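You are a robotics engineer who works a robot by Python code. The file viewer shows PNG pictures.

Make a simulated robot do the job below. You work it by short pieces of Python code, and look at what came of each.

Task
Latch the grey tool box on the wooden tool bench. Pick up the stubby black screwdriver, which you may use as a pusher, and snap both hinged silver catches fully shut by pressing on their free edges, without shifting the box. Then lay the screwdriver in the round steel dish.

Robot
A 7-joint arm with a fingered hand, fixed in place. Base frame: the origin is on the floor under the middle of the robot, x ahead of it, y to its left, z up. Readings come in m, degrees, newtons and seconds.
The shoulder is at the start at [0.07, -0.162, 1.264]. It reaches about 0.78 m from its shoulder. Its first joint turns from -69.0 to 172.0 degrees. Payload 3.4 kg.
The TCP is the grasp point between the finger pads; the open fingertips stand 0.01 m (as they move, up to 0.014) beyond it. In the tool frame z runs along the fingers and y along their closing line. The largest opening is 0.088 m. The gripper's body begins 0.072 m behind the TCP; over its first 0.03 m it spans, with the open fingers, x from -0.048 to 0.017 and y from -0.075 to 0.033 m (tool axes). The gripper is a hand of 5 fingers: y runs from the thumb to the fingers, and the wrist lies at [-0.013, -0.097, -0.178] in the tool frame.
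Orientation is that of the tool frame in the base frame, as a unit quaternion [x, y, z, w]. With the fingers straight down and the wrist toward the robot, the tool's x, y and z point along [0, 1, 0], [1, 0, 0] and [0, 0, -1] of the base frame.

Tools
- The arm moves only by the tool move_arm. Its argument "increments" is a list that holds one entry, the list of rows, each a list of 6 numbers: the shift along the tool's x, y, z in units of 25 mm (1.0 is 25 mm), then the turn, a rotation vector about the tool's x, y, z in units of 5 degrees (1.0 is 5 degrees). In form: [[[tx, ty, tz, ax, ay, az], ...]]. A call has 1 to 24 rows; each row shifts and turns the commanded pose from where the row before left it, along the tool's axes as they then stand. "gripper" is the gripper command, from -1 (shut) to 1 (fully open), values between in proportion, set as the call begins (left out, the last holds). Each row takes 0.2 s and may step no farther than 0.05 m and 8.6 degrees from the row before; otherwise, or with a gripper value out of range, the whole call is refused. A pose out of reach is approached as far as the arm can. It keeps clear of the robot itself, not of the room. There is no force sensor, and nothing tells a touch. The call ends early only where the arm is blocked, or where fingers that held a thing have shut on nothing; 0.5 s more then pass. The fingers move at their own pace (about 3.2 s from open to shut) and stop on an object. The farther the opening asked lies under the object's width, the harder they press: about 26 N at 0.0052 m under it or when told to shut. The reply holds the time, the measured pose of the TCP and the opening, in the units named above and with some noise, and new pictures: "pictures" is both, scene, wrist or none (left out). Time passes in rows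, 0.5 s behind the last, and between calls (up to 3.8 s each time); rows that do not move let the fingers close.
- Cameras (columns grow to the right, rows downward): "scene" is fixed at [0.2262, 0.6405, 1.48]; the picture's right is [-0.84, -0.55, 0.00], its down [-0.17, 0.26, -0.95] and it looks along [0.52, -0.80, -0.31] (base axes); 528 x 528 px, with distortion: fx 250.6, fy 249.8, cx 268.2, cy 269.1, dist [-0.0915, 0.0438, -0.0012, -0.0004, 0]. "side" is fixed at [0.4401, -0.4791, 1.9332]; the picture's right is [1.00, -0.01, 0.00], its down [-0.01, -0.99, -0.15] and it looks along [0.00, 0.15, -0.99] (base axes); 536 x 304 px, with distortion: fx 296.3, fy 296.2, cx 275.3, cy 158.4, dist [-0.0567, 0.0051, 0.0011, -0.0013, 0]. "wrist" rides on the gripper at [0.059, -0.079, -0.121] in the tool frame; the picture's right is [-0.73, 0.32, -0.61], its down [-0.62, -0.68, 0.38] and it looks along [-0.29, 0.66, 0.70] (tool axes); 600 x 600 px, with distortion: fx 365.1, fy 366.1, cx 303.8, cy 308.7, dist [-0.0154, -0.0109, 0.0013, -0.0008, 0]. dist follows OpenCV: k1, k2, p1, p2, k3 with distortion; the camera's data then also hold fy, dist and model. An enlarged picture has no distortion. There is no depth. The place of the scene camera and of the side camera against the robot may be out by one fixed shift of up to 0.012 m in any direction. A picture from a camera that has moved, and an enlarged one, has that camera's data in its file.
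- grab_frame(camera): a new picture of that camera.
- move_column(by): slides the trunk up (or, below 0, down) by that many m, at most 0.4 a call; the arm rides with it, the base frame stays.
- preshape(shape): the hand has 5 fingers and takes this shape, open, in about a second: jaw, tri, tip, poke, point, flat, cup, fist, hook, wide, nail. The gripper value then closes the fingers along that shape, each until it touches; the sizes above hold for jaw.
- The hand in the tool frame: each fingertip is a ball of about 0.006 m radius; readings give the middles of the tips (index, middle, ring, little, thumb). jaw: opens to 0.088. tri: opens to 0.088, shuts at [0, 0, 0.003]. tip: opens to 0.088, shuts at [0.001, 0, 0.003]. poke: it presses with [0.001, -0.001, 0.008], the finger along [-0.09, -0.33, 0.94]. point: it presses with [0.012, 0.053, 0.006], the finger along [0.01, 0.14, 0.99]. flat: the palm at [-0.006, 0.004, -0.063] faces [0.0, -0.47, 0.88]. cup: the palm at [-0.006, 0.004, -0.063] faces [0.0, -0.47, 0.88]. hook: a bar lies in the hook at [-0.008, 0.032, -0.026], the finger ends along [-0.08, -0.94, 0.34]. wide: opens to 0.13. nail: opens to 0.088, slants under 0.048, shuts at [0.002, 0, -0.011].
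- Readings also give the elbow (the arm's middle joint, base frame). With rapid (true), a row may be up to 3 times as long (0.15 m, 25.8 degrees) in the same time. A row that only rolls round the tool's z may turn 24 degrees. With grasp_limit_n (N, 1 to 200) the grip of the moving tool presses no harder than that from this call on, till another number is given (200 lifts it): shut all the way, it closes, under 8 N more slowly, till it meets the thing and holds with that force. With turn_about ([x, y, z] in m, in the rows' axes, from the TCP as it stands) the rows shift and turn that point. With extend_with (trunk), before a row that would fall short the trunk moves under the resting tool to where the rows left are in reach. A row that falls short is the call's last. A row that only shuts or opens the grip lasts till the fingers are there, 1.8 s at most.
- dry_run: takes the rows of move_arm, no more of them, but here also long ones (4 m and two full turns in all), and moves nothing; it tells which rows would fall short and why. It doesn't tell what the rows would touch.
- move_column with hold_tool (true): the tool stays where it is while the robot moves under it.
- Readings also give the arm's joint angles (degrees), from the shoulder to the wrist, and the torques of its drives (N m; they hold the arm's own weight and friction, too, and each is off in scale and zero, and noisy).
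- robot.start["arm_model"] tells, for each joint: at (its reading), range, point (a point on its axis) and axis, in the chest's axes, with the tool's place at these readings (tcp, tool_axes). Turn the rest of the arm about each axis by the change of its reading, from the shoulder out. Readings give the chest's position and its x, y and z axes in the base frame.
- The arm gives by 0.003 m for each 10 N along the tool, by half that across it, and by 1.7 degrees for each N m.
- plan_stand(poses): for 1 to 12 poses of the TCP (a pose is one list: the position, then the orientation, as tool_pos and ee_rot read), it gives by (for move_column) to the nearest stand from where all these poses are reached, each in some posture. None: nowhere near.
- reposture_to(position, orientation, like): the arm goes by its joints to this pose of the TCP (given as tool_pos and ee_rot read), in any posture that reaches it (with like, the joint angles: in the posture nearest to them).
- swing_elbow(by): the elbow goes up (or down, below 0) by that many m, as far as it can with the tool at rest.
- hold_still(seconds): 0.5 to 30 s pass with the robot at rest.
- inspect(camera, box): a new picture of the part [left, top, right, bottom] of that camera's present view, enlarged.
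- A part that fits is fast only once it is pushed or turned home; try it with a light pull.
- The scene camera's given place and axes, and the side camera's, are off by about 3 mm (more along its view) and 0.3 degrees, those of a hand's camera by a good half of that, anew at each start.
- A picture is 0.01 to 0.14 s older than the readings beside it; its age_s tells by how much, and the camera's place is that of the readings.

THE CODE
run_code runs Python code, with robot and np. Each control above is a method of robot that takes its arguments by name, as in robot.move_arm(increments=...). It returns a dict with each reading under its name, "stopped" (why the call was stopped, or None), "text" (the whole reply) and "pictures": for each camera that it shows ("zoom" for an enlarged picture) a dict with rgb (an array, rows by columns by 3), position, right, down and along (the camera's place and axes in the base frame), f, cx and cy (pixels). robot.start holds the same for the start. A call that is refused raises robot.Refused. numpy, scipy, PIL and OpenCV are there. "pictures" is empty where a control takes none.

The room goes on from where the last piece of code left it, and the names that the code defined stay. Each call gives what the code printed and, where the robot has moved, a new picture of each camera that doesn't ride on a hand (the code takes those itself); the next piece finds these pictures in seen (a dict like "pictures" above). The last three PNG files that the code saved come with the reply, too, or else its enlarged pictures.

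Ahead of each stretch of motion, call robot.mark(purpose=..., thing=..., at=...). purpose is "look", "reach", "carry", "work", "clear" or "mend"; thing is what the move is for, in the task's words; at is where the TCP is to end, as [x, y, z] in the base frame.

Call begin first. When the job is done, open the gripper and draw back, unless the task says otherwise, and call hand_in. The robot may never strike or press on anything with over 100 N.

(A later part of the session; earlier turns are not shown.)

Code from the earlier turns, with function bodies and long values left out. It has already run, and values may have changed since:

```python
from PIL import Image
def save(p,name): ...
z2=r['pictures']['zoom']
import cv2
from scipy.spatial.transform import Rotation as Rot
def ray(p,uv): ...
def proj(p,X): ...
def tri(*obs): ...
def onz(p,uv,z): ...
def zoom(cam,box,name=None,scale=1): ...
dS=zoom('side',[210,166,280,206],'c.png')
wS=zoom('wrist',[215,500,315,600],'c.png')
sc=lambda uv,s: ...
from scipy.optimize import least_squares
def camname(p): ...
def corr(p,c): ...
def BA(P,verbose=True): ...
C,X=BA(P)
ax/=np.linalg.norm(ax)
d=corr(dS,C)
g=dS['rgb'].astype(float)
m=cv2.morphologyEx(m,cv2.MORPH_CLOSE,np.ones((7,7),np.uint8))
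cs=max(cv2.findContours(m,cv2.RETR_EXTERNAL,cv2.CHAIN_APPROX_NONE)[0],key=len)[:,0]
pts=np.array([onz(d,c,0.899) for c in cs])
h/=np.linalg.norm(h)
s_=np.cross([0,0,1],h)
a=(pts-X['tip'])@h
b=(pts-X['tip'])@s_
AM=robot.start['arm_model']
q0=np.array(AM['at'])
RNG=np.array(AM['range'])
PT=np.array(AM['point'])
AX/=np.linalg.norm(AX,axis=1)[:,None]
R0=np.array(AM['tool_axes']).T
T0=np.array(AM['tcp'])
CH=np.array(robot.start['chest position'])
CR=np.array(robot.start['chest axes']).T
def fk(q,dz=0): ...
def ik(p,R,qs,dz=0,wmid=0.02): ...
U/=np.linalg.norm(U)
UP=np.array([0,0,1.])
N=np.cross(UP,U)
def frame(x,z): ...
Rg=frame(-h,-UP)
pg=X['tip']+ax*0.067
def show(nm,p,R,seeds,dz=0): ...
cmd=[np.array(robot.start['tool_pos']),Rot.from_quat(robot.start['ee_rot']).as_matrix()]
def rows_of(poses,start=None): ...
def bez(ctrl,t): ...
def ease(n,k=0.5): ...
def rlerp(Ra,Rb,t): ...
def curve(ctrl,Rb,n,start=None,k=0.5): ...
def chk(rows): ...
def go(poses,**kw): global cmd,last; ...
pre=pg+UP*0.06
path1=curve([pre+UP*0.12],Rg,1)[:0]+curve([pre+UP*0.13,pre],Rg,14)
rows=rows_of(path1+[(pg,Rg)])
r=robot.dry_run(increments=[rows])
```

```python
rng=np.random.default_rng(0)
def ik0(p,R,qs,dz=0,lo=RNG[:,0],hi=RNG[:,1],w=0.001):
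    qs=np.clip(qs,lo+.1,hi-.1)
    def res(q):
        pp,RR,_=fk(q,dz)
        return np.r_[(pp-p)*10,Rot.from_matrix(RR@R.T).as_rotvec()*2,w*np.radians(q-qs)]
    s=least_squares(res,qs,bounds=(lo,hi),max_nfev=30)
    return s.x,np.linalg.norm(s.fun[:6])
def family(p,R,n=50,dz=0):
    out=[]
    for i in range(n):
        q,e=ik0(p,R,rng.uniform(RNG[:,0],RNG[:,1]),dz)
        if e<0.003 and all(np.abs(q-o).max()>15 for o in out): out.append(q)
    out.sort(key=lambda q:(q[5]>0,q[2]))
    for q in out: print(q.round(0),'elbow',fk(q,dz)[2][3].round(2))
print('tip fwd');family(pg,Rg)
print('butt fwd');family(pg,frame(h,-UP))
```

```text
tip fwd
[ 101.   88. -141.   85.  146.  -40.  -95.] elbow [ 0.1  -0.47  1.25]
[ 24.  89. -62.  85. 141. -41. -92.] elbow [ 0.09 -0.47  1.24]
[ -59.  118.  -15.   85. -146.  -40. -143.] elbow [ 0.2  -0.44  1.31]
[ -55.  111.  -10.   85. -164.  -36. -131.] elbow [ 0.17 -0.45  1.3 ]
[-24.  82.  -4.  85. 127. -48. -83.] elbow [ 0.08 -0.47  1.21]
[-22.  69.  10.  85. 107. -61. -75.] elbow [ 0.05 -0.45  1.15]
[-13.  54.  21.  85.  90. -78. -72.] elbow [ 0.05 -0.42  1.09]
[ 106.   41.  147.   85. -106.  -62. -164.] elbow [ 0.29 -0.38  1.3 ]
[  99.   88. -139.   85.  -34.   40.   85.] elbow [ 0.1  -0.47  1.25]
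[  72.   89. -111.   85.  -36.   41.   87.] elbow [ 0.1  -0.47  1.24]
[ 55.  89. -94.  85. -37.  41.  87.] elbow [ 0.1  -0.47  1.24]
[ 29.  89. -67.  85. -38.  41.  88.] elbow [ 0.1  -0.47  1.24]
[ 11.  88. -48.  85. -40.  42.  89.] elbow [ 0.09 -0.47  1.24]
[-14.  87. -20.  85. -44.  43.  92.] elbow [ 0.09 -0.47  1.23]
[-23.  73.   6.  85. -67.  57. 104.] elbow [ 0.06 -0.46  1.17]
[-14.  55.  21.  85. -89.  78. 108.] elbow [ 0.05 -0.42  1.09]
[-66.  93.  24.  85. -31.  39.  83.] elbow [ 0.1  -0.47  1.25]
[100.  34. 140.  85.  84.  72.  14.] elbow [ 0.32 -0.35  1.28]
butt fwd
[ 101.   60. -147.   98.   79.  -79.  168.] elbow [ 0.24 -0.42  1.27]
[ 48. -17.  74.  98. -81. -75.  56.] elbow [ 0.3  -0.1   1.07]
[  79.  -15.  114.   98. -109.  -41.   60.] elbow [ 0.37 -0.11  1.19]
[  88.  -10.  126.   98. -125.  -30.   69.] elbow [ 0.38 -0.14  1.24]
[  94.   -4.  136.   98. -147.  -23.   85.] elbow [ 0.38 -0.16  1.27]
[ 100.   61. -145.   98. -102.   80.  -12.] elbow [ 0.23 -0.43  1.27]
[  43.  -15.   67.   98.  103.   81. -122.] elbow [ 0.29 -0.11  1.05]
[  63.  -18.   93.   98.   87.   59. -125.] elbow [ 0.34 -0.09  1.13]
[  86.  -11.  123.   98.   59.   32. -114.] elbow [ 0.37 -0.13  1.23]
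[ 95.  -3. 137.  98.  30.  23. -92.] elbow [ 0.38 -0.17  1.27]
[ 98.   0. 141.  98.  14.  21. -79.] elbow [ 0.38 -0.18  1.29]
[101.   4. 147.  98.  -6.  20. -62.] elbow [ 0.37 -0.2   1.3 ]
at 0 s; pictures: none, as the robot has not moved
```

```python
def jpath(qa,qb,dz=0,verbose=False):
    ps=[];Rs=[]
    for t in np.linspace(0,1,21):
        p,R,J=fk(np.array(qa)*(1-t)+np.array(qb)*t,dz);ps.append(p);Rs.append(R)
        if verbose and round(t*20)%2==0: print(round(t,2),p.round(3),'z',R[:,2].round(2),'x',R[:,0].round(2),'wrist',J[5].round(2),'elb',J[3].round(2))
    ps=np.array(ps);L=np.linalg.norm(np.diff(ps,axis=0),axis=1).sum()
    A=sum(np.degrees(Rot.from_matrix(a.T@b).magnitude()) for a,b in zip(Rs,Rs[1:]))
    return round(L,3),round(np.linalg.norm(ps[-1]-ps[0]),3),round(A),ps[:,2].min().round(3)
for seed in [[-59,118,-15,85,-146,-40,-143],[-45,128,-25,95,-130,-45,-155],[-35,118,-25,95,-150,-35,-140],[11,88,-48,85,-40,42,89]]:
    q,e=ik0(pre,Rg,np.array(seed,float));print(q.round(0),round(e,4),jpath(q0,q))
qpre,_=ik0(pre,Rg,np.array([-45,128,-25,95,-130,-45,-155.]))
jpath(q0,qpre,verbose=True)
def Rpush(roll): return frame(-N,np.sin(np.radians(roll))*U-np.cos(np.radians(roll))*UP)
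fL=(X['Lf_l']+X['Lf_r'])/2;fR=(X['Rf_l']+X['Rf_r'])/2
for nm,f in [('L',fL),('R',fR)]:
    print(nm);family(f+N*0.10-UP*0.01,Rpush(60),40)
```

```text
[ -40.  121.  -28.   92. -152.  -41. -136.] 0.0 (np.float64(0.502), np.float64(0.366), 65, np.float64(0.963))
[ -48.  129.  -32.   92. -134.  -48. -149.] 0.0 (np.float64(0.481), np.float64(0.366), 60, np.float64(0.963))
[ -40.  121.  -28.   92. -152.  -41. -136.] 0.0 (np.float64(0.502), np.float64(0.366), 65, np.float64(0.963))
[ 13.  97. -47.  92. -37.  43.  92.] 0.0 (np.float64(0.442), np.float64(0.366), 317, np.float64(0.963))
0.0 [ 0.347 -0.186  1.235] z [ 0.  0. -1.] x [-0.  1.  0.] wrist [ 0.25 -0.2   1.41] elb [ 0.09 -0.4   1.46]
0.1 [ 0.386 -0.189  1.221] z [ 0.02  0.07 -1.  ] x [-0.06  1.    0.07] wrist [ 0.29 -0.22  1.4 ] elb [ 0.11 -0.4   1.46]
0.2 [ 0.421 -0.201  1.201] z [ 0.05  0.12 -0.99] x [-0.11  0.99  0.12] wrist [ 0.32 -0.25  1.37] elb [ 0.12 -0.4   1.46]
0.3 [ 0.449 -0.221  1.175] z [ 0.08  0.14 -0.99] x [-0.16  0.98  0.13] wrist [ 0.34 -0.27  1.34] elb [ 0.14 -0.4   1.45]
0.4 [ 0.469 -0.247  1.144] z [ 0.1   0.14 -0.98] x [-0.23  0.97  0.11] wrist [ 0.36 -0.3   1.3 ] elb [ 0.16 -0.4   1.44]
0.5 [ 0.477 -0.277  1.11 ] z [ 0.12  0.12 -0.99] x [-0.3   0.95  0.08] wrist [ 0.37 -0.34  1.27] elb [ 0.17 -0.41  1.43]
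0.6 [ 0.474 -0.31   1.074] z [ 0.13  0.09 -0.99] x [-0.38  0.92  0.03] wrist [ 0.37 -0.37  1.23] elb [ 0.18 -0.41  1.42]
0.7 [ 0.459 -0.342  1.039] z [ 0.13  0.06 -0.99] x [-0.48  0.88 -0.01] wrist [ 0.36 -0.41  1.2 ] elb [ 0.2  -0.41  1.41]
0.8 [ 0.432 -0.373  1.007] z [ 0.11  0.03 -0.99] x [-0.59  0.81 -0.04] wrist [ 0.34 -0.45  1.17] elb [ 0.21 -0.41  1.4 ]
0.9 [ 0.395 -0.403  0.981] z [ 0.06  0.01 -1.  ] x [-0.69  0.72 -0.04] wrist [ 0.32 -0.48  1.15] elb [ 0.21 -0.41  1.38]
1.0 [ 0.348 -0.43   0.963] z [ 0. -0. -1.] x [-0.79  0.61 -0.  ] wrist [ 0.3  -0.51  1.14] elb [ 0.22 -0.41  1.37]
L
[  82.   35. -105.   85.   82.  -48. -172.] elbow [ 0.33 -0.32  1.22]
[  97.   28. -131.   85.  -82.   31.    8.] elbow [ 0.35 -0.29  1.28]
[  82.   35. -104.   85.  -98.   48.    8.] elbow [ 0.33 -0.32  1.22]
[  57.   33.  -63.   85. -118.   71.   -1.] elbow [ 0.3  -0.31  1.12]
[  48.   27.  -47.   85. -126.   80.   -7.] elbow [ 0.29 -0.29  1.09]
R
[ 111.   69. -146.  119.   74.  -32. -172.] elbow [ 0.2  -0.45  1.29]
[ 15.  67. -29. 119.  68. -68. 172.] elbow [ 0.13 -0.44  1.14]
[  6.  55. -11. 119.  63. -81. 166.] elbow [ 0.12 -0.41  1.09]
[-56. 147.  -7. 119. -64. -11. -13.] elbow [ 0.3  -0.33  1.39]
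[-55. 142.  -3. 119. -47.  -7. -33.] elbow [ 0.28 -0.35  1.38]
[-55. 138.  -0. 119.  -5.  -5. -77.] elbow [ 0.27 -0.37  1.37]
[ -58.  122.   15.  119.   71.  -18. -162.] elbow [ 0.23 -0.42  1.33]
[104. -12. 136. 119. -68. -67.  23.] elbow [ 0.37 -0.12  1.32]
[ 110.   69. -145.  119. -106.   32.    8.] elbow [ 0.19 -0.45  1.28]
[  94.   74. -124.  119. -106.   40.    4.] elbow [ 0.18 -0.45  1.26]
[  80.   76. -107.  119. -107.   45.    2.] elbow [ 0.17 -0.46  1.24]
[  55.   76.  -79.  119. -108.   51.   -1.] elbow [ 0.15 -0.46  1.21]
[  34.   74.  -53.  119. -110.   58.   -4.] elbow [ 0.14 -0.45  1.18]
[  21.   70.  -37.  119. -111.   64.   -6.] elbow [ 0.13 -0.45  1.16]
[   8.   59.  -16.  119. -115.   77.  -12.] elbow [ 0.12 -0.42  1.1 ]
[ -56.  129.    8.  119. -116.   11.   29.] elbow [ 0.25 -0.4   1.35]
[ -64.  115.   25.  119. -106.   27.   11.] elbow [ 0.21 -0.44  1.3 ]
[  93.  -21.  122.  119.  117.   81. -150.] elbow [ 0.37 -0.08  1.26]
[ 106.   -9.  140.  119.  111.   63. -159.] elbow [ 0.37 -0.13  1.33]
at 0 s; pictures: none, as the robot has not moved
```

```python
plift=pg+UP*0.10
ql,_=ik0(plift,Rg,qpre);print(ql.round(0))
for seed in [[97,28,-131,85,-82,31,8],[82,35,-104,85,-98,48,8],[57,33,-63,85,-118,71,-1]]:
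    q,e=ik0(fL+N*0.13+UP*0.03,Rpush(60),np.array(seed,float));print(q.round(0),round(e,4),jpath(ql,q))
jpath(ql,q,verbose=True)
def dry(poses,start=None):
    rows=rows_of(poses,start)
    r=robot.dry_run(increments=[rows]);return r['text'].split('\n')[0]
for roll in [0,8,15]:
    Rb=frame(h,-UP*np.cos(np.radians(roll))+s_*np.sin(np.radians(roll)))
    print(roll,dry(curve([pre+UP*0.13,pre],Rb,20)+[(pg,Rb)]))
```

```text
[ -39.  132.  -37.   95. -138.  -49. -144.]
[ 103.   29. -129.   94.  -88.   35.   19.] 0.0 (np.float64(0.652), np.float64(0.435), 214, np.float64(0.875))
[  86.   36. -103.   94. -101.   53.   17.] 0.0 (np.float64(0.634), np.float64(0.435), 203, np.float64(0.88))
[  59.   33.  -63.   94. -118.   77.    7.] 0.0 (np.float64(0.618), np.float64(0.435), 195, np.float64(0.878))
0.0 [ 0.348 -0.43   1.003] z [ 0. -0. -1.] x [-0.79  0.61 -0.  ] wrist [ 0.3  -0.51  1.18] elb [ 0.21 -0.4   1.4 ]
0.1 [ 0.351 -0.463  0.991] z [ 0.01  0.06 -1.  ] x [-0.45  0.89  0.05] wrist [ 0.27 -0.53  1.16] elb [ 0.16 -0.43  1.38]
0.2 [ 0.356 -0.479  0.969] z [ 0.05  0.2  -0.98] x [-0.04  0.98  0.2 ] wrist [ 0.25 -0.53  1.14] elb [ 0.12 -0.46  1.35]
0.3 [ 0.369 -0.476  0.941] z [ 0.14  0.37 -0.92] x [0.33 0.86 0.39] wrist [ 0.25 -0.52  1.1 ] elb [ 0.1  -0.47  1.31]
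0.4 [ 0.393 -0.453  0.912] z [ 0.26  0.51 -0.82] x [0.6  0.58 0.55] wrist [ 0.27 -0.49  1.07] elb [ 0.09 -0.47  1.26]
0.5 [ 0.427 -0.411  0.888] z [ 0.38  0.62 -0.69] x [0.76 0.22 0.62] wrist [ 0.3  -0.45  1.04] elb [ 0.1  -0.47  1.21]
0.6 [ 0.468 -0.353  0.878] z [ 0.48  0.67 -0.56] x [ 0.82 -0.12  0.56] wrist [ 0.34 -0.4   1.03] elb [ 0.12 -0.45  1.16]
0.7 [ 0.51  -0.282  0.883] z [ 0.56  0.68 -0.47] x [ 0.82 -0.38  0.42] wrist [ 0.39 -0.34  1.04] elb [ 0.16 -0.43  1.13]
0.8 [ 0.545 -0.205  0.907] z [ 0.59  0.68 -0.43] x [ 0.8  -0.55  0.24] wrist [ 0.44 -0.27  1.06] elb [ 0.21 -0.4   1.12]
0.9 [ 0.566 -0.128  0.947] z [ 0.61  0.66 -0.45] x [ 0.76 -0.64  0.09] wrist [ 0.47 -0.2   1.11] elb [ 0.26 -0.36  1.12]
1.0 [ 0.572 -0.057  0.998] z [ 0.61  0.61 -0.5 ] x [ 0.71 -0.71  0.  ] wrist [ 0.49 -0.12  1.17] elb [ 0.31 -0.31  1.14]
0 would fall short: row 2, 3, 4, 5, 6, 7, 8, 9, 10, 21 (row 2: joint 4 at its end (1 is at the shoulder); short by 0.02 m and 5.0 degrees; another posture of the arm reaches the last pose; with extend_with the robot looks for a place from which the rows are in reach)
8 would fall short: row 2, 3, 4, 5, 6, 7 (row 2: joint 4 at its end (1 is at the shoulder); short by 0.01 m and 2.0 degrees; another posture of the arm reaches the last pose; with extend_with the robot looks for a place from which the rows are in reach)
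15 would fall short: row 3, 4, 5, 6 (row 3: joint 4 at its end (1 is at the shoulder); short by 0.022 m and 5.0 degrees; another posture of the arm reaches the last pose; with extend_with the robot looks for a place from which the rows are in reach)
at 0 s; pictures: scene, side
```

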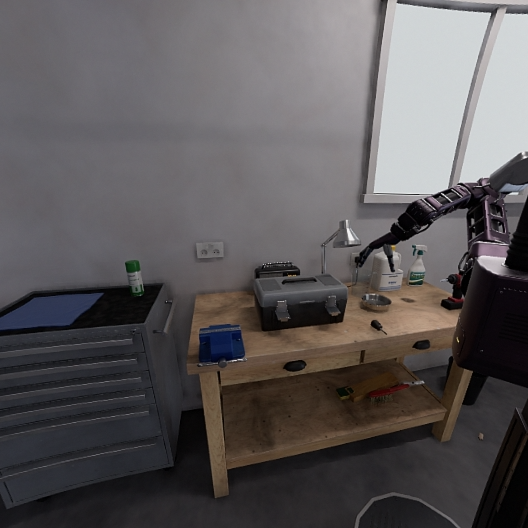

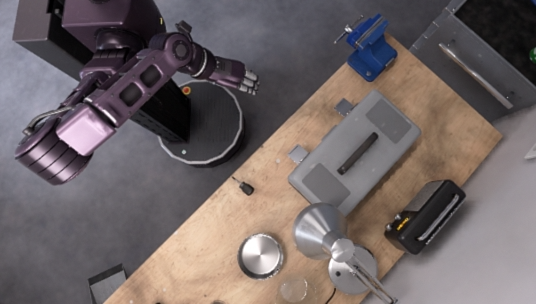

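```python
sH=zoom('scene',[345,180,455,290]); dH=zoom('side',[150,20,290,100])
def mark_img(p,pts,name,scale=1.6,c=None):
    im=cv2.resize(p['rgb'],None,fx=scale,fy=scale,interpolation=cv2.INTER_CUBIC)
    q=corr(p,C if c is None else c)
    for uv in proj(q,np.array(pts)):
        if np.all(np.abs(uv)<5000): cv2.circle(im,tuple(np.round((uv+.5)*scale-.5).astype(int).tolist()),3,(255,0,0),-1)
    Image.fromarray(im).save(name)
tp=[cmd[0]+cmd[1]@np.array(v) for v in robot.start['fingertips']+[[0.059,-0.079,-0.121],[0,0,0],[-0.013,-0.097,-0.178]]]
mark_img(sH,tp,'a.png');mark_img(dH,tp,'b.png')
B=lambda p:np.array([U@p,N@p,p[2]])
W=lambda u,n,z:U*u+N*n+UP*z
for k in X: print(k,B(X[k]))
for uv in [(131,213),(320,22),(422,116)]: print(B(onz(corr(z2,C),uv,1.04)))
```

```text
Lf_l [ 0.3897 -0.5753  0.9674]
Lf_r [ 0.3376 -0.5751  0.9678]
Lt_l [ 0.3825 -0.6225  1.0264]
Lt_r [ 0.3444 -0.6228  1.0263]
Lh_l [ 0.3902 -0.6235  0.9819]
Lh_r [ 0.3375 -0.6239  0.9819]
Rf_l [ 0.1655 -0.5751  0.9681]
Rf_r [ 0.1136 -0.5749  0.9684]
Rt_l [ 0.1583 -0.6225  1.0274]
Rt_r [ 0.1199 -0.6233  1.0268]
Rh_l [ 0.166  -0.6228  0.9831]
tip [-0.0669 -0.4846  0.8888]
join [-0.0615 -0.5258  0.8945]
spotA [ 0.0878 -0.5594  0.8819]
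spotB [ 0.2007 -0.5851  0.8814]
dishc [-0.1835 -0.7428  0.8943]
[ 0.0553 -0.6308  1.04  ]
[ 0.4501 -0.6331  1.04  ]
[ 0.4472 -0.831   1.04  ]
at 0 s; pictures: a.png, b.png
```

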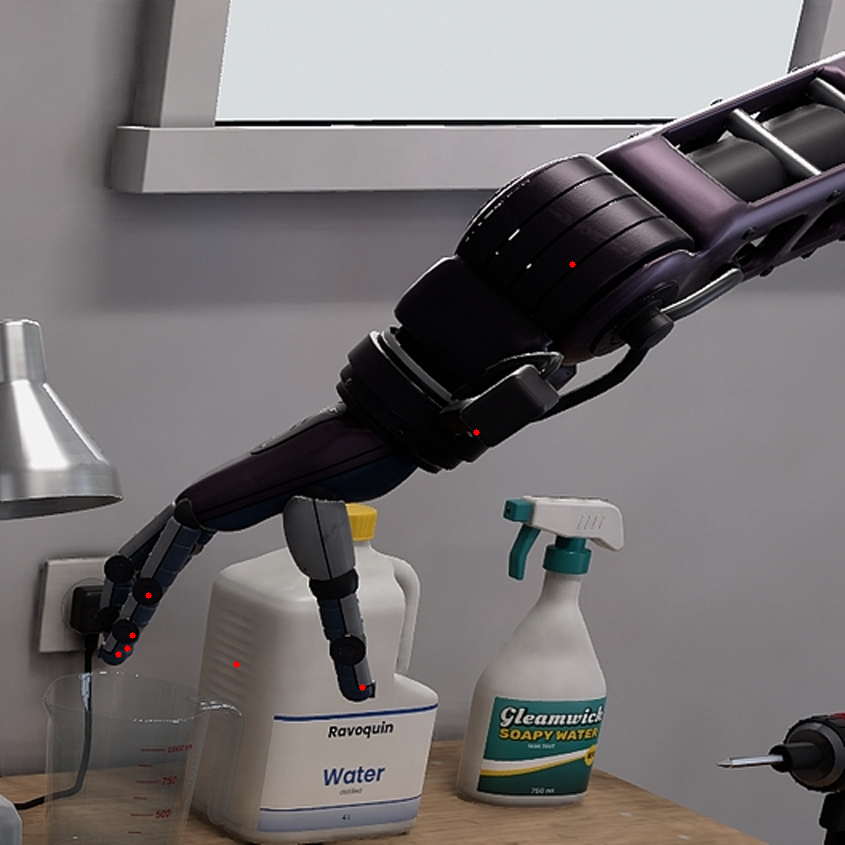

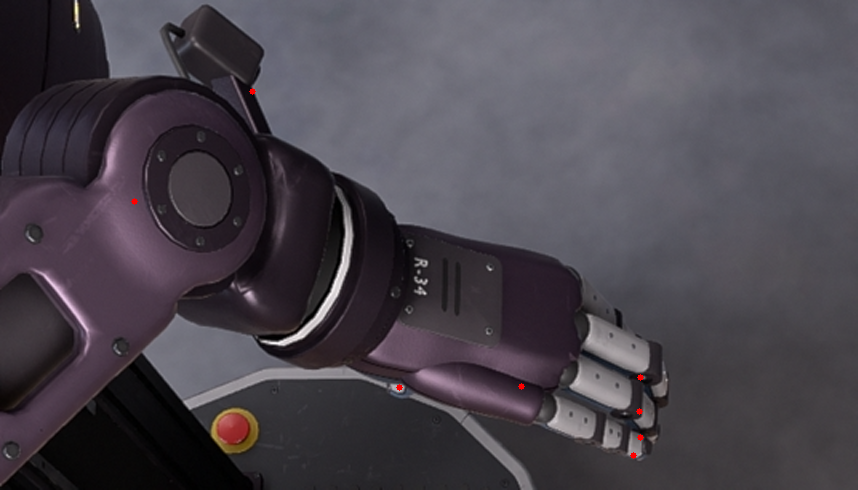

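```python
SPH=np.array([[0.062,-0.086,-0.128,.02],[0.070,-0.104,-0.147,.024],[-.013,-.053,-.12,.037],[-.013,-.07,-.145,.043],[-.013,-.097,-.178,.058],[-.013,-.025,-.09,.032],[-.013,.005,-.07,.032],[0.005,-.03,-.05,.014],[0,-.036,-.012,.009],[0,-.034,.005,.007],[.005,.036,.005,.007],[-.023,.036,.003,.007],[.006,.042,-.025,.01],[-.036,.042,-.025,.01]])
def dbox(b,lo,hi): return np.linalg.norm(np.maximum(np.maximum(np.array(lo)-b,b-np.array(hi)),0))
OB={'box':([0.05,-.835,.88],[.455,-.629,1.062]),'cR':([.112,-.63,.955],[.167,-.572,.99]),'cL':([.336,-.63,.955],[.391,-.572,.99]),'bench':([-.7,-1.1,.8],[.8,-.46,.882])}
def clear(poses):
    out={}
    for i,(p,R) in enumerate(poses):
        for j,s in enumerate(SPH):
            c=p+R@s[:3];b=B(c)
            ds={k:dbox(b,*v)-s[3] for k,v in OB.items()}
            ds['lamp']=np.linalg.norm(c-[0.553,-0.552,1.225])-.08-s[3]
            for k,v in ds.items():
                if k not in out or v<out[k][0]: out[k]=(round(float(v),3),i,j)
    return out
def Rgrasp(pitch,roll):
    x=h*np.cos(np.radians(pitch))+UP*np.sin(np.radians(pitch))
    return frame(x,-UP*np.cos(np.radians(roll))+s_*np.sin(np.radians(roll)))
def curve2(ctrl,Rb,n,start=None,k=0.5,t0=0,t1=1):
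    p,R=start or cmd
    def f(t):
        s=np.clip((t-t0)/(t1-t0),0,1);return s
    return [(bez([p]+list(ctrl),t),rlerp(R,Rb,f(t))) for t in ease(n,k)]
for pitch,roll in [(7,0),(7,4),(7,8)]:
    Rb=Rgrasp(pitch,roll)
    pre=pg-Rb[:,2]*0.06
    ts=ease(22,.4)
    path=[(bez([cmd[0],[0.37,-0.28,1.08],pre-Rb[:,2]*0.08,pre],t),rlerp(cmd[1],Rb,t)) for t in ts]
    chk(rows_of(path))
    print(pitch,roll,dry(path+[((pg+pre)/2,Rb),(pg-UP*0.003,Rb)]),clear(path+[(pg,Rb)]))
```

```text
22 rows; max step 0.0222 6.9
7 0 would fall short: row 1, 2, 3, 4, 5, 6, 7 (row 1: joint 4 at its end (1 is at the shoulder); short by 0.008 m and 2.0 degrees; another posture of the arm reaches the last pose; with extend_with the robot looks for a place from which the rows are in reach) {'box': (0.017, 22, 1), 'cR': (0.067, 22, 1), 'cL': (0.265, 22, 4), 'bench': (0.008, 22, 11), 'lamp': (0.129, 21, 1)}
22 rows; max step 0.0225 6.9
7 4 would fall short: row 1, 2, 3, 4, 5, 6 (row 1: joint 4 at its end (1 is at the shoulder); short by 0.008 m and 2.0 degrees; another posture of the arm reaches the last pose; with extend_with the robot looks for a place from which the rows are in reach) {'box': (0.018, 22, 1), 'cR': (0.079, 22, 1), 'cL': (0.278, 22, 4), 'bench': (0.006, 22, 11), 'lamp': (0.123, 21, 1)}
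22 rows; max step 0.0229 6.9
7 8 would fall short: row 1, 2, 3, 4, 5, 7 (row 1: joint 4 at its end (1 is at the shoulder); short by 0.008 m and 2.0 degrees; another posture of the arm reaches the last pose; with extend_with the robot looks for a place from which the rows are in reach) {'box': (0.021, 22, 1), 'cR': (0.091, 22, 1), 'cL': (0.292, 22, 4), 'bench': (0.003, 22, 11), 'lamp': (0.117, 21, 1)}
at 0 s; pictures: scene, side
```

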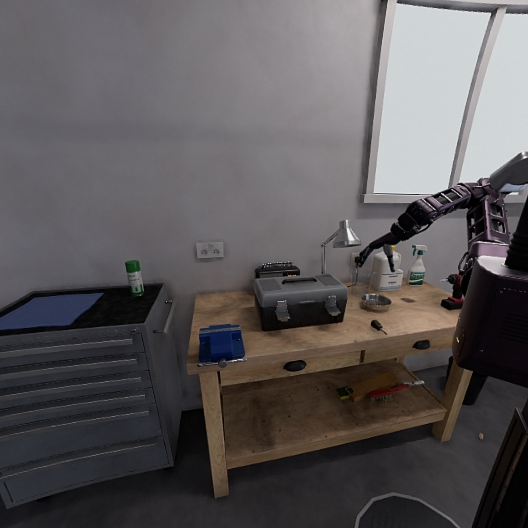

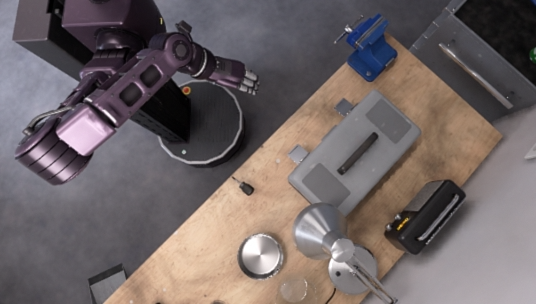

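```python
Rb=Rgrasp(7,4)
pax=X['tip']+ax*0.066
pg=pax-Rb[:,2]*0.005
pre=pg-Rb[:,2]*0.06
print(pg,pre)
for c1 in [[0.42,-0.30,1.20],[0.40,-0.33,1.22],[0.44,-0.28,1.17]]:
    path=[(bez([cmd[0],c1,pre-Rb[:,2]*0.10,pre],t),rlerp(cmd[1],Rb,t)) for t in ease(20,.4)]
    chk(rows_of(path))
    print(c1,dry(path+[((pg+pre)/2,Rb),(pg-UP*0.003,Rb)]),clear(path+[(pg,Rb)]),clear(path))
```

```text
[ 0.3467 -0.4296  0.9027] [ 0.3383 -0.4285  0.9621]
20 rows; max step 0.0253 7.6
[0.42, -0.3, 1.2] every row is in reach {'box': (0.019, 20, 1), 'cR': (0.079, 20, 1), 'cL': (0.279, 20, 4), 'bench': (0.005, 20, 11), 'lamp': (0.124, 19, 1)} {'box': (0.053, 19, 0), 'cR': (0.126, 19, 0), 'cL': (0.305, 19, 1), 'bench': (0.065, 19, 11), 'lamp': (0.124, 19, 1)}
20 rows; max step 0.025 7.6
[0.4, -0.33, 1.22] every row is in reach {'box': (0.019, 20, 1), 'cR': (0.079, 20, 1), 'cL': (0.279, 20, 4), 'bench': (0.005, 20, 11), 'lamp': (0.124, 19, 1)} {'box': (0.053, 19, 0), 'cR': (0.126, 19, 0), 'cL': (0.305, 19, 1), 'bench': (0.065, 19, 11), 'lamp': (0.124, 19, 1)}
20 rows; max step 0.0251 7.6
[0.44, -0.28, 1.17] every row is in reach {'box': (0.019, 20, 1), 'cR': (0.079, 20, 1), 'cL': (0.279, 20, 4), 'bench': (0.005, 20, 11), 'lamp': (0.124, 19, 1)} {'box': (0.053, 19, 0), 'cR': (0.126, 19, 0), 'cL': (0.305, 19, 1), 'bench': (0.065, 19, 11), 'lamp': (0.124, 19, 1)}
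at 0 s; pictures: scene, side
```

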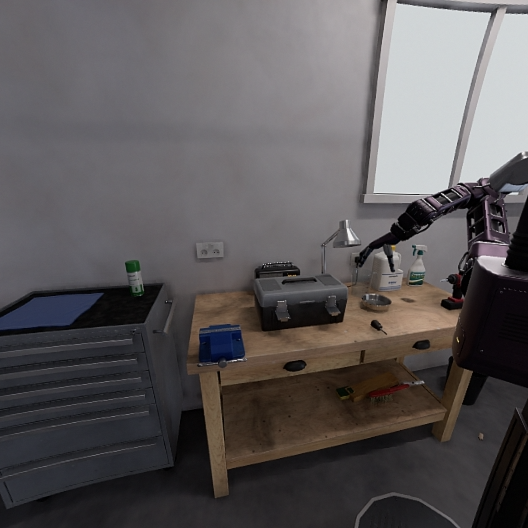

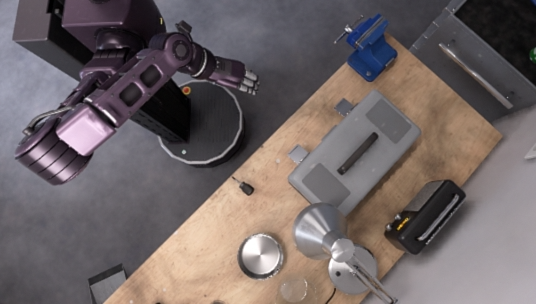

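```python
c1=[0.42,-0.30,1.20]
path=[(bez([cmd[0],c1,pre-Rb[:,2]*0.10,pre],t),rlerp(cmd[1],Rb,t)) for t in ease(20,.4)]
uR,uL=0.1395,0.3637
for roll in [40,50,60]:
    Rp=Rpush(roll)
    job=[path[2],path[6],path[12],path[19],(pg,Rb),(pre,Rb),(W(uR,-.51,.93),Rp),(W(uR,-.56,.93),Rp),(W(uR,-.58,1.03),Rp),(W(uR+.03,-.52,1.02),Rp),(W(uL,-.51,.93),Rp),(W(uL,-.56,.93),Rp),(W(uL,-.58,1.03),Rp),(W(uL-.03,-.53,1.03),Rp),(W(0,-.53,1.0),Rpush(30)),(np.array([.395,-.655,.98]),frame([1,0,0],-UP)),(np.array([.395,-.655,.91]),frame([1,0,0],-UP))]
    print(roll,dry(job),clear(job))
```

```text
40 would fall short: row 11, 12, 13, 14, 15, 17 (row 11: joint 1, 2 at its end (1 is at the shoulder); short by 0.131 m and 0.0 degrees; another posture of the arm reaches the last pose; with extend_with the robot looks for a place from which the rows are in reach) {'box': (0.002, 7, 0), 'cR': (-0.007, 7, 7), 'cL': (-0.007, 11, 7), 'bench': (0.005, 4, 11), 'lamp': (0.028, 15, 1)}
50 would fall short: row 11, 12, 13, 14, 17 (row 11: joint 1, 2 at its end (1 is at the shoulder); short by 0.11 m and 0.0 degrees; another posture of the arm reaches the last pose; with extend_with the robot looks for a place from which the rows are in reach) {'box': (-0.002, 11, 0), 'cR': (-0.007, 7, 7), 'cL': (-0.007, 11, 7), 'bench': (0.005, 4, 11), 'lamp': (0.028, 15, 1)}
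60 would fall short: row 11, 12, 13, 14, 17 (row 11: joint 1, 2 at its end (1 is at the shoulder); short by 0.099 m and 0.0 degrees; another posture of the arm reaches the last pose; with extend_with the robot looks for a place from which the rows are in reach) {'box': (-0.01, 11, 0), 'cR': (-0.007, 7, 7), 'cL': (-0.007, 11, 7), 'bench': (0.005, 4, 11), 'lamp': (0.028, 15, 1)}
at 0 s; pictures: scene, side
```

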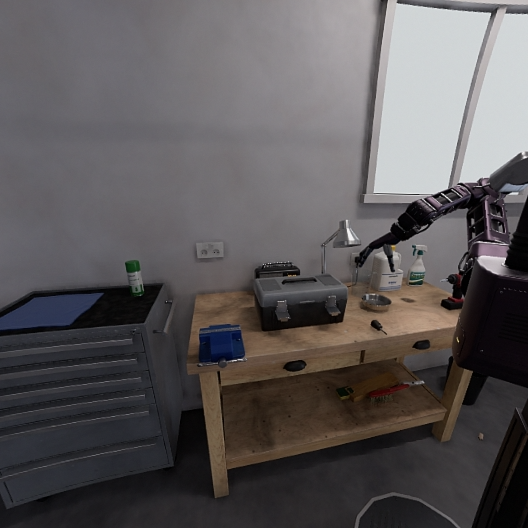

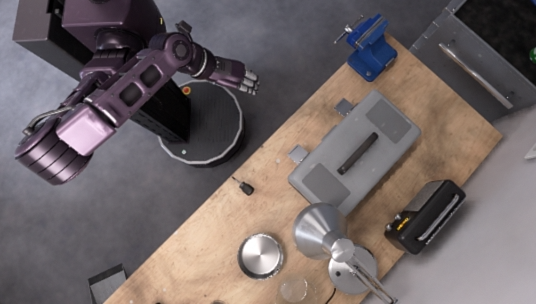

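```python
for hgt in [0.06,0.10,0.14]:
    p_=pg-Rb[:,2]*hgt
    print(hgt)
    for seed in [[100,61,-145,98,-102,78,-12],[80,70,-120,98,-102,80,-12],[-66,119,35,98,-102,78,-12]]:
        q,e=ik0(p_,Rb,np.array(seed,float));print(q.round(0),round(e,4),jpath(q0,q))
p_=pg-Rb[:,2]*0.06
q,e=ik0(p_,Rb,np.array([100,61,-145,98,-102,78,-12.]));jpath(q0,q,verbose=True)
print(clear([fk(q0*(1-t)+q*t)[:2] for t in np.linspace(0,1,21)]))
print('grasp',ik(pg,Rb,q))
q2,e=ik0(pg+UP*0.06,Rg,np.array([29,89,-67,85,-38,41,88.]));print(q2,jpath(q0,q2,verbose=True))
```

```text
0.06
[ 113.   72. -147.  109. -109.   81.  -10.] 0.2745 (np.float64(0.466), np.float64(0.381), 154, np.float64(0.939))
[ 113.   72. -147.  109. -109.   81.  -10.] 0.2745 (np.float64(0.466), np.float64(0.381), 154, np.float64(0.939))
[ -56.  113.   19.  113. -106.   81.   -5.] 0.0 (np.float64(0.395), np.float64(0.365), 134, np.float64(0.962))
0.1
[ 118.   74. -147.  109. -107.   81.  -14.] 0.5803 (np.float64(0.448), np.float64(0.367), 150, np.float64(0.958))
[ 118.   74. -147.  109. -107.   81.  -14.] 0.5803 (np.float64(0.448), np.float64(0.367), 150, np.float64(0.958))
[ -41.  116.    8.  117. -101.   81.   -7.] 0.0 (np.float64(0.358), np.float64(0.336), 133, np.float64(1.002))
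0.14
[ 122.   75. -147.  108. -105.   81.  -18.] 0.8855 (np.float64(0.433), np.float64(0.352), 148, np.float64(0.978))
[-29. 122.  -2. 121. -95.  79.  -9.] 0.0 (np.float64(0.326), np.float64(0.31), 133, np.float64(1.041))
[-28. 120.  -1. 121. -96.  81.  -9.] 0.0 (np.float64(0.326), np.float64(0.31), 133, np.float64(1.041))
0.0 [ 0.347 -0.186  1.235] z [ 0.  0. -1.] x [-0.  1.  0.] wrist [ 0.25 -0.2   1.41] elb [ 0.09 -0.4   1.46]
0.1 [ 0.359 -0.243  1.231] z [ 0.04  0.18 -0.98] x [0.35 0.92 0.18] wrist [ 0.26 -0.25  1.41] elb [ 0.06 -0.42  1.44]
0.2 [ 0.364 -0.29   1.21 ] z [ 0.1   0.35 -0.93] x [0.61 0.72 0.33] wrist [ 0.26 -0.3   1.39] elb [ 0.04 -0.44  1.4 ]
0.3 [ 0.365 -0.324  1.175] z [ 0.17  0.48 -0.86] x [0.79 0.46 0.4 ] wrist [ 0.27 -0.34  1.35] elb [ 0.03 -0.46  1.36]
0.4 [ 0.367 -0.343  1.13 ] z [ 0.22  0.56 -0.8 ] x [0.9  0.2  0.39] wrist [ 0.28 -0.37  1.31] elb [ 0.04 -0.47  1.32]
0.5 [ 0.368 -0.347  1.081] z [ 0.25  0.6  -0.76] x [ 0.95 -0.02  0.3 ] wrist [ 0.3  -0.38  1.27] elb [ 0.05 -0.47  1.29]
0.6 [ 0.369 -0.344  1.034] z [ 0.26  0.6  -0.76] x [ 0.97 -0.18  0.18] wrist [ 0.31 -0.37  1.23] elb [ 0.07 -0.47  1.27]
0.7 [ 0.367 -0.343  0.992] z [ 0.24  0.56 -0.8 ] x [ 0.95 -0.31  0.07] wrist [ 0.33 -0.36  1.19] elb [ 0.1  -0.47  1.26]
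0.8 [ 0.363 -0.353  0.959] z [ 0.21  0.45 -0.86] x [ 0.91 -0.42  0.  ] wrist [ 0.35 -0.35  1.16] elb [ 0.13 -0.47  1.25]
0.9 [ 0.357 -0.381  0.941] z [ 0.19  0.29 -0.94] x [ 0.85 -0.52  0.01] wrist [ 0.36 -0.35  1.14] elb [ 0.16 -0.46  1.26]
1.0 [ 0.351 -0.43   0.943] z [ 0.17  0.05 -0.98] x [ 0.79 -0.61  0.11] wrist [ 0.37 -0.35  1.13] elb [ 0.18 -0.45  1.28]
{'box': (0.038, 20, 0), 'cR': (0.101, 16, 9), 'cL': (0.293, 18, 1), 'bench': (0.035, 18, 10), 'lamp': (0.119, 20, 1)}
grasp (array([  97.3017,   67.9682, -138.9666,  105.0737, -112.8208,   80.2917,
         -5.0235]), np.float64(2.7813572376664324e-05), np.float64(0.008445166751876072))
0.0 [ 0.347 -0.186  1.235] z [ 0.  0. -1.] x [-0.  1.  0.] wrist [ 0.25 -0.2   1.41] elb [ 0.09 -0.4   1.46]
0.1 [ 0.365 -0.201  1.235] z [ 0.01  0.36 -0.93] x [0.44 0.84 0.32] wrist [ 0.27 -0.23  1.41] elb [ 0.08 -0.41  1.45]
0.2 [ 0.386 -0.224  1.232] z [ 0.16  0.62 -0.77] x [0.77 0.41 0.49] wrist [ 0.29 -0.27  1.4 ] elb [ 0.08 -0.42  1.43]
0.3 [ 0.406 -0.256  1.224] z [ 0.4   0.71 -0.58] x [ 0.89 -0.14  0.44] wrist [ 0.3  -0.31  1.39] elb [ 0.07 -0.44  1.41]
0.4 [ 0.422 -0.295  1.205] z [ 0.65  0.63 -0.44] x [ 0.75 -0.63  0.21] wrist [ 0.31 -0.35  1.37] elb [ 0.07 -0.45  1.39]
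0.5 [ 0.428 -0.337  1.176] z [ 0.82  0.41 -0.4 ] x [ 0.4  -0.91 -0.11] wrist [ 0.32 -0.39  1.34] elb [ 0.06 -0.45  1.37]
0.6 [ 0.425 -0.374  1.137] z [ 0.87  0.15 -0.47] x [-0.06 -0.91 -0.4 ] wrist [ 0.32 -0.43  1.3 ] elb [ 0.06 -0.46  1.35]
0.7 [ 0.412 -0.403  1.092] z [ 0.77 -0.07 -0.63] x [-0.51 -0.66 -0.55] wrist [ 0.32 -0.46  1.26] elb [ 0.07 -0.47  1.33]
0.8 [ 0.392 -0.421  1.046] z [ 0.56 -0.17 -0.81] x [-0.82 -0.24 -0.51] wrist [ 0.31 -0.48  1.22] elb [ 0.07 -0.47  1.31]
0.9 [ 0.369 -0.429  1.002] z [ 0.28 -0.15 -0.95] x [-0.93  0.22 -0.3 ] wrist [ 0.31 -0.5   1.18] elb [ 0.07 -0.47  1.29]
1.0 [ 0.347 -0.43   0.963] z [-0. -0. -1.] x [-0.79  0.61  0.  ] wrist [ 0.3  -0.51  1.14] elb [ 0.08 -0.47  1.28]
[ 30.9942  95.8239 -62.8422  92.4571 -40.8193  44.8701  95.2919] (np.float64(0.449), np.float64(0.366), 317, np.float64(0.963))
at 0 s; pictures: none, as the robot has not moved
```

```python
def Rp2(pitch,roll,yaw=0):
    x=-N*np.cos(np.radians(pitch))+UP*np.sin(np.radians(pitch))
    dn=-UP-x*(-UP@x);dn/=np.linalg.norm(dn)
    return Rot.from_rotvec(UP*np.radians(yaw)).as_matrix()@frame(x,np.sin(np.radians(roll))*U+np.cos(np.radians(roll))*dn)
SPH=np.vstack([SPH[:14],[[0.010,0,.005,.018],[-.064,0,.005,.004]]])
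for hgt,seed in [(0.06,[-56,113,19,113,-106,81,-5]),(0.10,[-41,116,8,117,-101,81,-7])]:
    ql,e=ik0(pg-Rb[:,2]*hgt,Rb,np.array(seed,float))
    for nm,u,seeds in [('R',uR,[[55,76,-79,119,-108,51,-1],[21,70,-37,119,-111,64,-6],[90,74,-120,119,-106,40,4]]),('L',uL,[[97,28,-131,85,-82,31,8],[82,35,-104,85,-98,48,8],[57,33,-63,85,-118,71,-1]])]:
        for s in seeds:
            q,e=ik0(W(u-0.02,-.48,.97),Rp2(10,50),np.array(s,float))
            c=clear([fk(ql*(1-t)+q*t)[:2] for t in np.linspace(0,1,21)])
            print(hgt,nm,q.round(0),round(e,3),jpath(ql,q),{k:v[0] for k,v in c.items()})
```

```text
0.06 R [  71.   76.  -94.  126. -120.   64.   11.] 0.0 (np.float64(0.298), np.float64(0.194), 59, np.float64(0.94)) {'box': 0.053, 'cR': 0.059, 'cL': 0.207, 'bench': 0.024, 'lamp': 0.104}
0.06 R [  33.   72.  -49.  126. -122.   75.    4.] 0.0 (np.float64(0.257), np.float64(0.194), 53, np.float64(0.948)) {'box': 0.053, 'cR': 0.057, 'cL': 0.207, 'bench': 0.032, 'lamp': 0.107}
0.06 R [  97.   74. -123.  126. -119.   57.   15.] 0.0 (np.float64(0.33), np.float64(0.194), 64, np.float64(0.926)) {'box': 0.053, 'cR': 0.064, 'cL': 0.207, 'bench': 0.011, 'lamp': 0.104}
0.06 L [ 103.   24. -136.   90.  -92.   41.   21.] 0.0 (np.float64(0.695), np.float64(0.412), 113, np.float64(0.823)) {'box': 0.053, 'cR': 0.017, 'cL': 0.064, 'bench': -0.018, 'lamp': 0.106}
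0.06 L [  89.   32. -110.   90. -106.   59.   18.] 0.0 (np.float64(0.636), np.float64(0.412), 97, np.float64(0.842)) {'box': 0.032, 'cR': -0.002, 'cL': 0.064, 'bench': -0.018, 'lamp': 0.099}
0.06 L [  68.   34.  -78.   90. -120.   78.    9.] 0.0 (np.float64(0.619), np.float64(0.412), 85, np.float64(0.857)) {'box': 0.013, 'cR': 0.009, 'cL': 0.061, 'bench': -0.018, 'lamp': 0.095}
0.1 R [  71.   76.  -94.  126. -120.   64.   11.] 0.0 (np.float64(0.29), np.float64(0.198), 58, np.float64(0.948)) {'box': 0.084, 'cR': 0.06, 'cL': 0.207, 'bench': 0.031, 'lamp': 0.102}
0.1 R [  33.   72.  -49.  126. -122.   75.    4.] 0.0 (np.float64(0.247), np.float64(0.198), 51, np.float64(0.956)) {'box': 0.084, 'cR': 0.058, 'cL': 0.207, 'bench': 0.039, 'lamp': 0.105}
0.1 R [  97.   74. -123.  126. -119.   57.   15.] 0.0 (np.float64(0.321), np.float64(0.198), 63, np.float64(0.936)) {'box': 0.084, 'cR': 0.064, 'cL': 0.207, 'bench': 0.019, 'lamp': 0.101}
0.1 L [ 103.   24. -136.   90.  -92.   41.   21.] 0.0 (np.float64(0.653), np.float64(0.416), 108, np.float64(0.844)) {'box': 0.053, 'cR': 0.011, 'cL': 0.064, 'bench': -0.018, 'lamp': 0.099}
0.1 L [  89.   32. -110.   90. -106.   59.   18.] 0.0 (np.float64(0.599), np.float64(0.416), 92, np.float64(0.862)) {'box': 0.025, 'cR': 0.003, 'cL': 0.064, 'bench': -0.018, 'lamp': 0.093}
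0.1 L [  68.   34.  -78.   90. -120.   78.    9.] 0.0 (np.float64(0.58), np.float64(0.416), 79, np.float64(0.876)) {'box': 0.007, 'cR': 0.025, 'cL': 0.059, 'bench': -0.018, 'lamp': 0.089}
at 0 s; pictures: none, as the robot has not moved
```

```python
robot.mark(purpose='reach',thing='stubby black screwdriver',at=pg.round(4).tolist())
r=go(path,gripper=0.36,pictures='wrist')
w1=r['pictures']['wrist'];r1=r
mark_img(w1,[X['tip'],X['join'],pax,X['tip']+ax*0.094,X['dishc'],X['spotA']],'a.png',1.5)
sH=zoom('scene',[320,230,430,340],'b.png',1.5); dH=zoom('side',[190,130,340,215],'c.png',1.6)
```

```text
20 rows; max step 0.0253 7.6
time_s: 4.7
tool_pos: [0.3417, -0.4274, 0.9612]
ee_rot: [0.946, -0.316, 0.068, -0.011]
gripper_width: 0.061
shape: jaw
fingertips: [[0.0057, 0.0355, 0.0046], [-0.0095, 0.0356, 0.003], [-0.0229, 0.0369, 0.0008], [-0.0354, 0.0385, -0.0116], [0.0001, -0.0357, 0.0037]]
joint angles: [-51.3, 126.9, 3.7, 113.4, -99.2, 65.8, -1.3]
joint torques: [8.97, 5.54, 2.35, -0.57, -0.19, 0.47, -0.04]
elbow: [0.2345, -0.4092, 1.3604]
joints allow a turn about the tool's z of: [140.0, -70.0]
trunk travel left (down, up): [-0.75, 0.19]
chest position: [0.0018, -0.0028, 1.265]
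chest axes: [[1.0, 0.0, -0.0003], [0.0, 1.0, 0.0022], [0.0003, -0.0022, 1.0]]
dev [ 0.0034  0.0011 -0.0009] [-0.27  0.21  0.27]
at 5 s; pictures: scene, side, a.png, b.png, c.png
```

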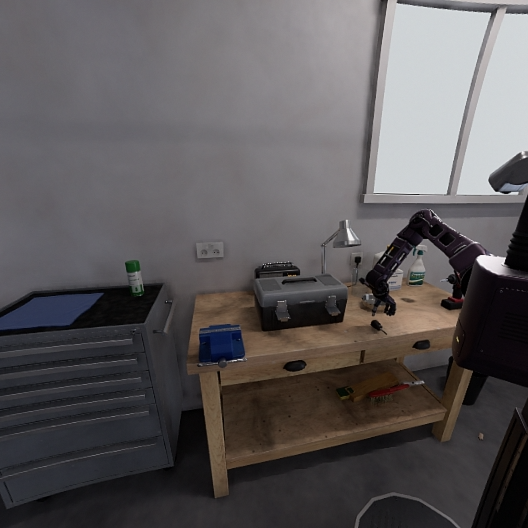

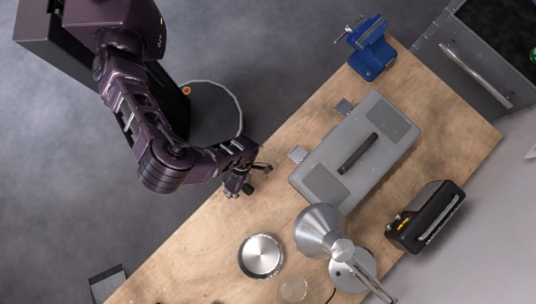

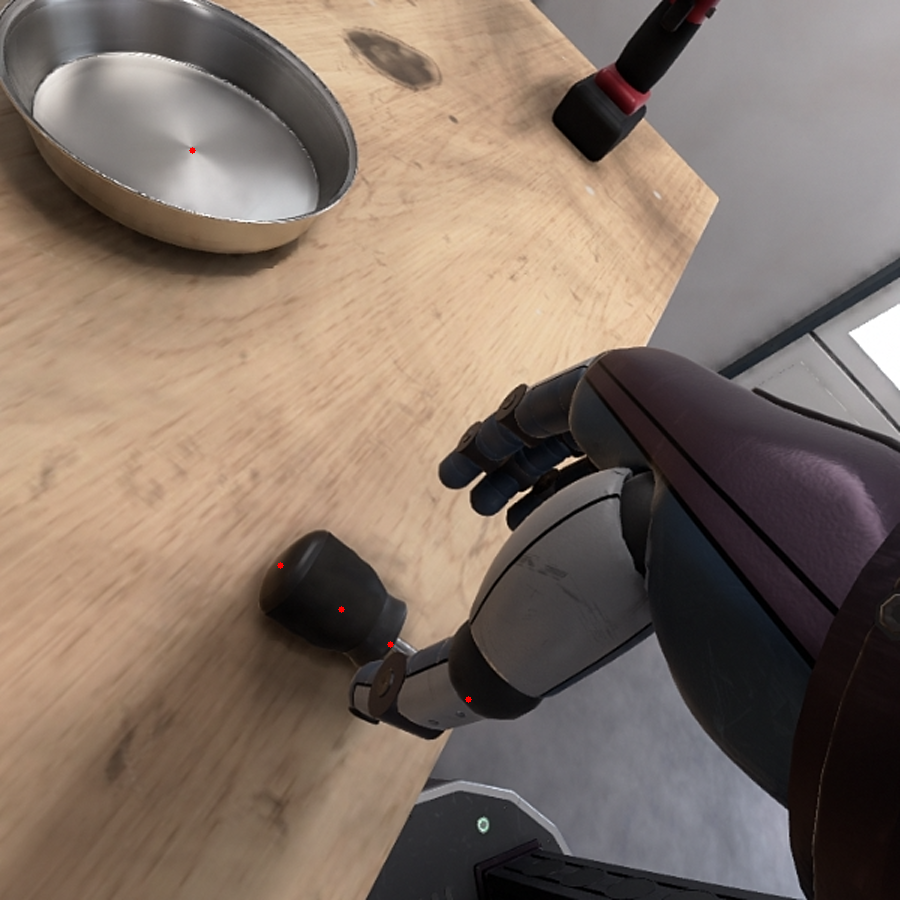

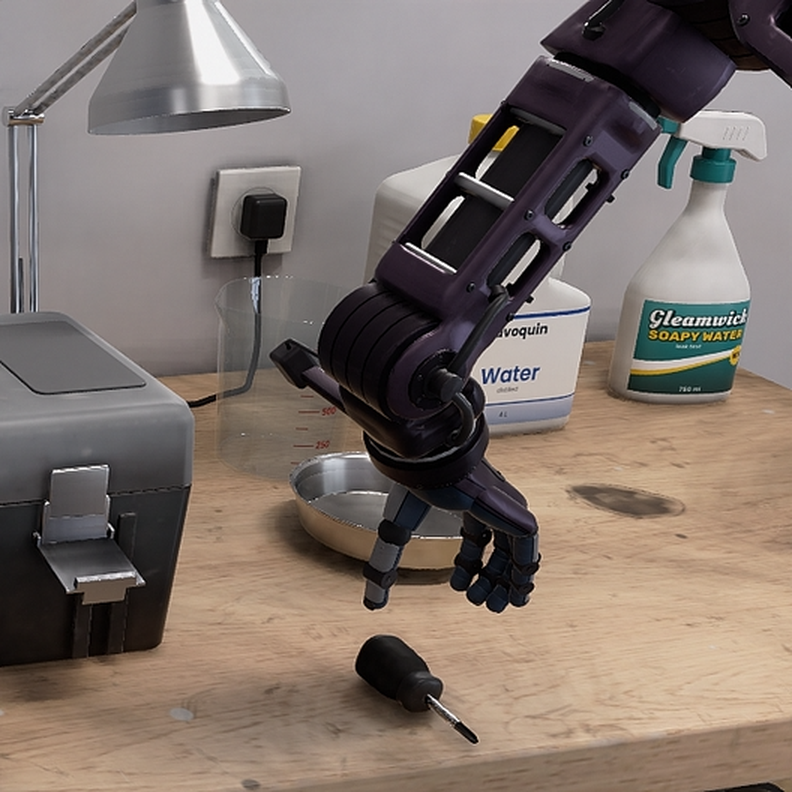

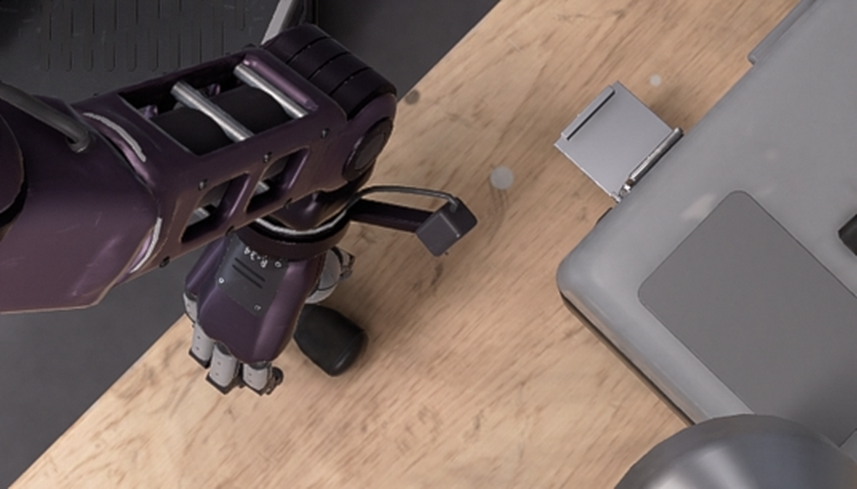

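```python
for i in range(5):
    r=robot.grab_frame(camera='wrist');print(r.get('time_s'),r.get('tool_pos'),r.get('chest position'),r['pictures']['wrist']['position'],r['pictures']['wrist']['along'])
wS2=zoom('wrist',[160,335,300,475]); wD2=zoom('wrist',[0,0,250,250])
PROF=[(0.0,0.001),(0.004,0.003),(0.0415,0.003),(0.042,0.010),(0.044,0.0126),(0.049,0.0118),(0.052,0.0123),(0.056,0.0141),(0.060,0.0156),(0.066,0.0165),(0.074,0.0169),(0.084,0.0169),(0.088,0.015),(0.092,0.009),(0.094,0.0)]
def sd_draw(p,tip,axis,name,scale=1.5,gamma=0.6,c=None):
    q=corr(p,C if c is None else c)
    im=cv2.resize((255*(p['rgb']/255.)**gamma).astype(np.uint8),None,fx=scale,fy=scale,interpolation=cv2.INTER_CUBIC)
    e1=np.cross(axis,[0.1,0.2,1]);e1/=np.linalg.norm(e1);e2=np.cross(axis,e1)
    th=np.linspace(0,2*np.pi,48);m=np.zeros(im.shape[:2],np.uint8)
    rings=[(proj(q,tip+axis*s+r_*(np.outer(np.cos(th),e1)+np.outer(np.sin(th),e2)))+.5)*scale-.5 for s,r_ in PROF]
    for a,b in zip(rings,rings[1:]): cv2.fillConvexPoly(m,cv2.convexHull(np.vstack([a,b]).round().astype(np.int32)),1)
    cv2.drawContours(im,cv2.findContours(m,cv2.RETR_EXTERNAL,cv2.CHAIN_APPROX_NONE)[0],-1,(255,0,0),1)
    Image.fromarray(im).save(name)
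sd_draw(wS2,X['tip'],ax,'a.png');sd_draw(wS,X['tip'],ax,'b.png');mark_img(wD2,[X['dishc']],'c.png',1.5)
```

```text
None None None [ 0.4191 -0.3965  1.0947] [-0.5261 -0.3667 -0.7673]
None None None [ 0.4191 -0.3965  1.0947] [-0.5261 -0.3667 -0.7673]
None None None [ 0.4191 -0.3965  1.0947] [-0.5261 -0.3667 -0.7673]
None None None [ 0.4191 -0.3965  1.0947] [-0.5261 -0.3667 -0.7673]
None None None [ 0.4191 -0.3965  1.0947] [-0.5261 -0.3667 -0.7673]
at 5 s; pictures: a.png, b.png, c.png
```

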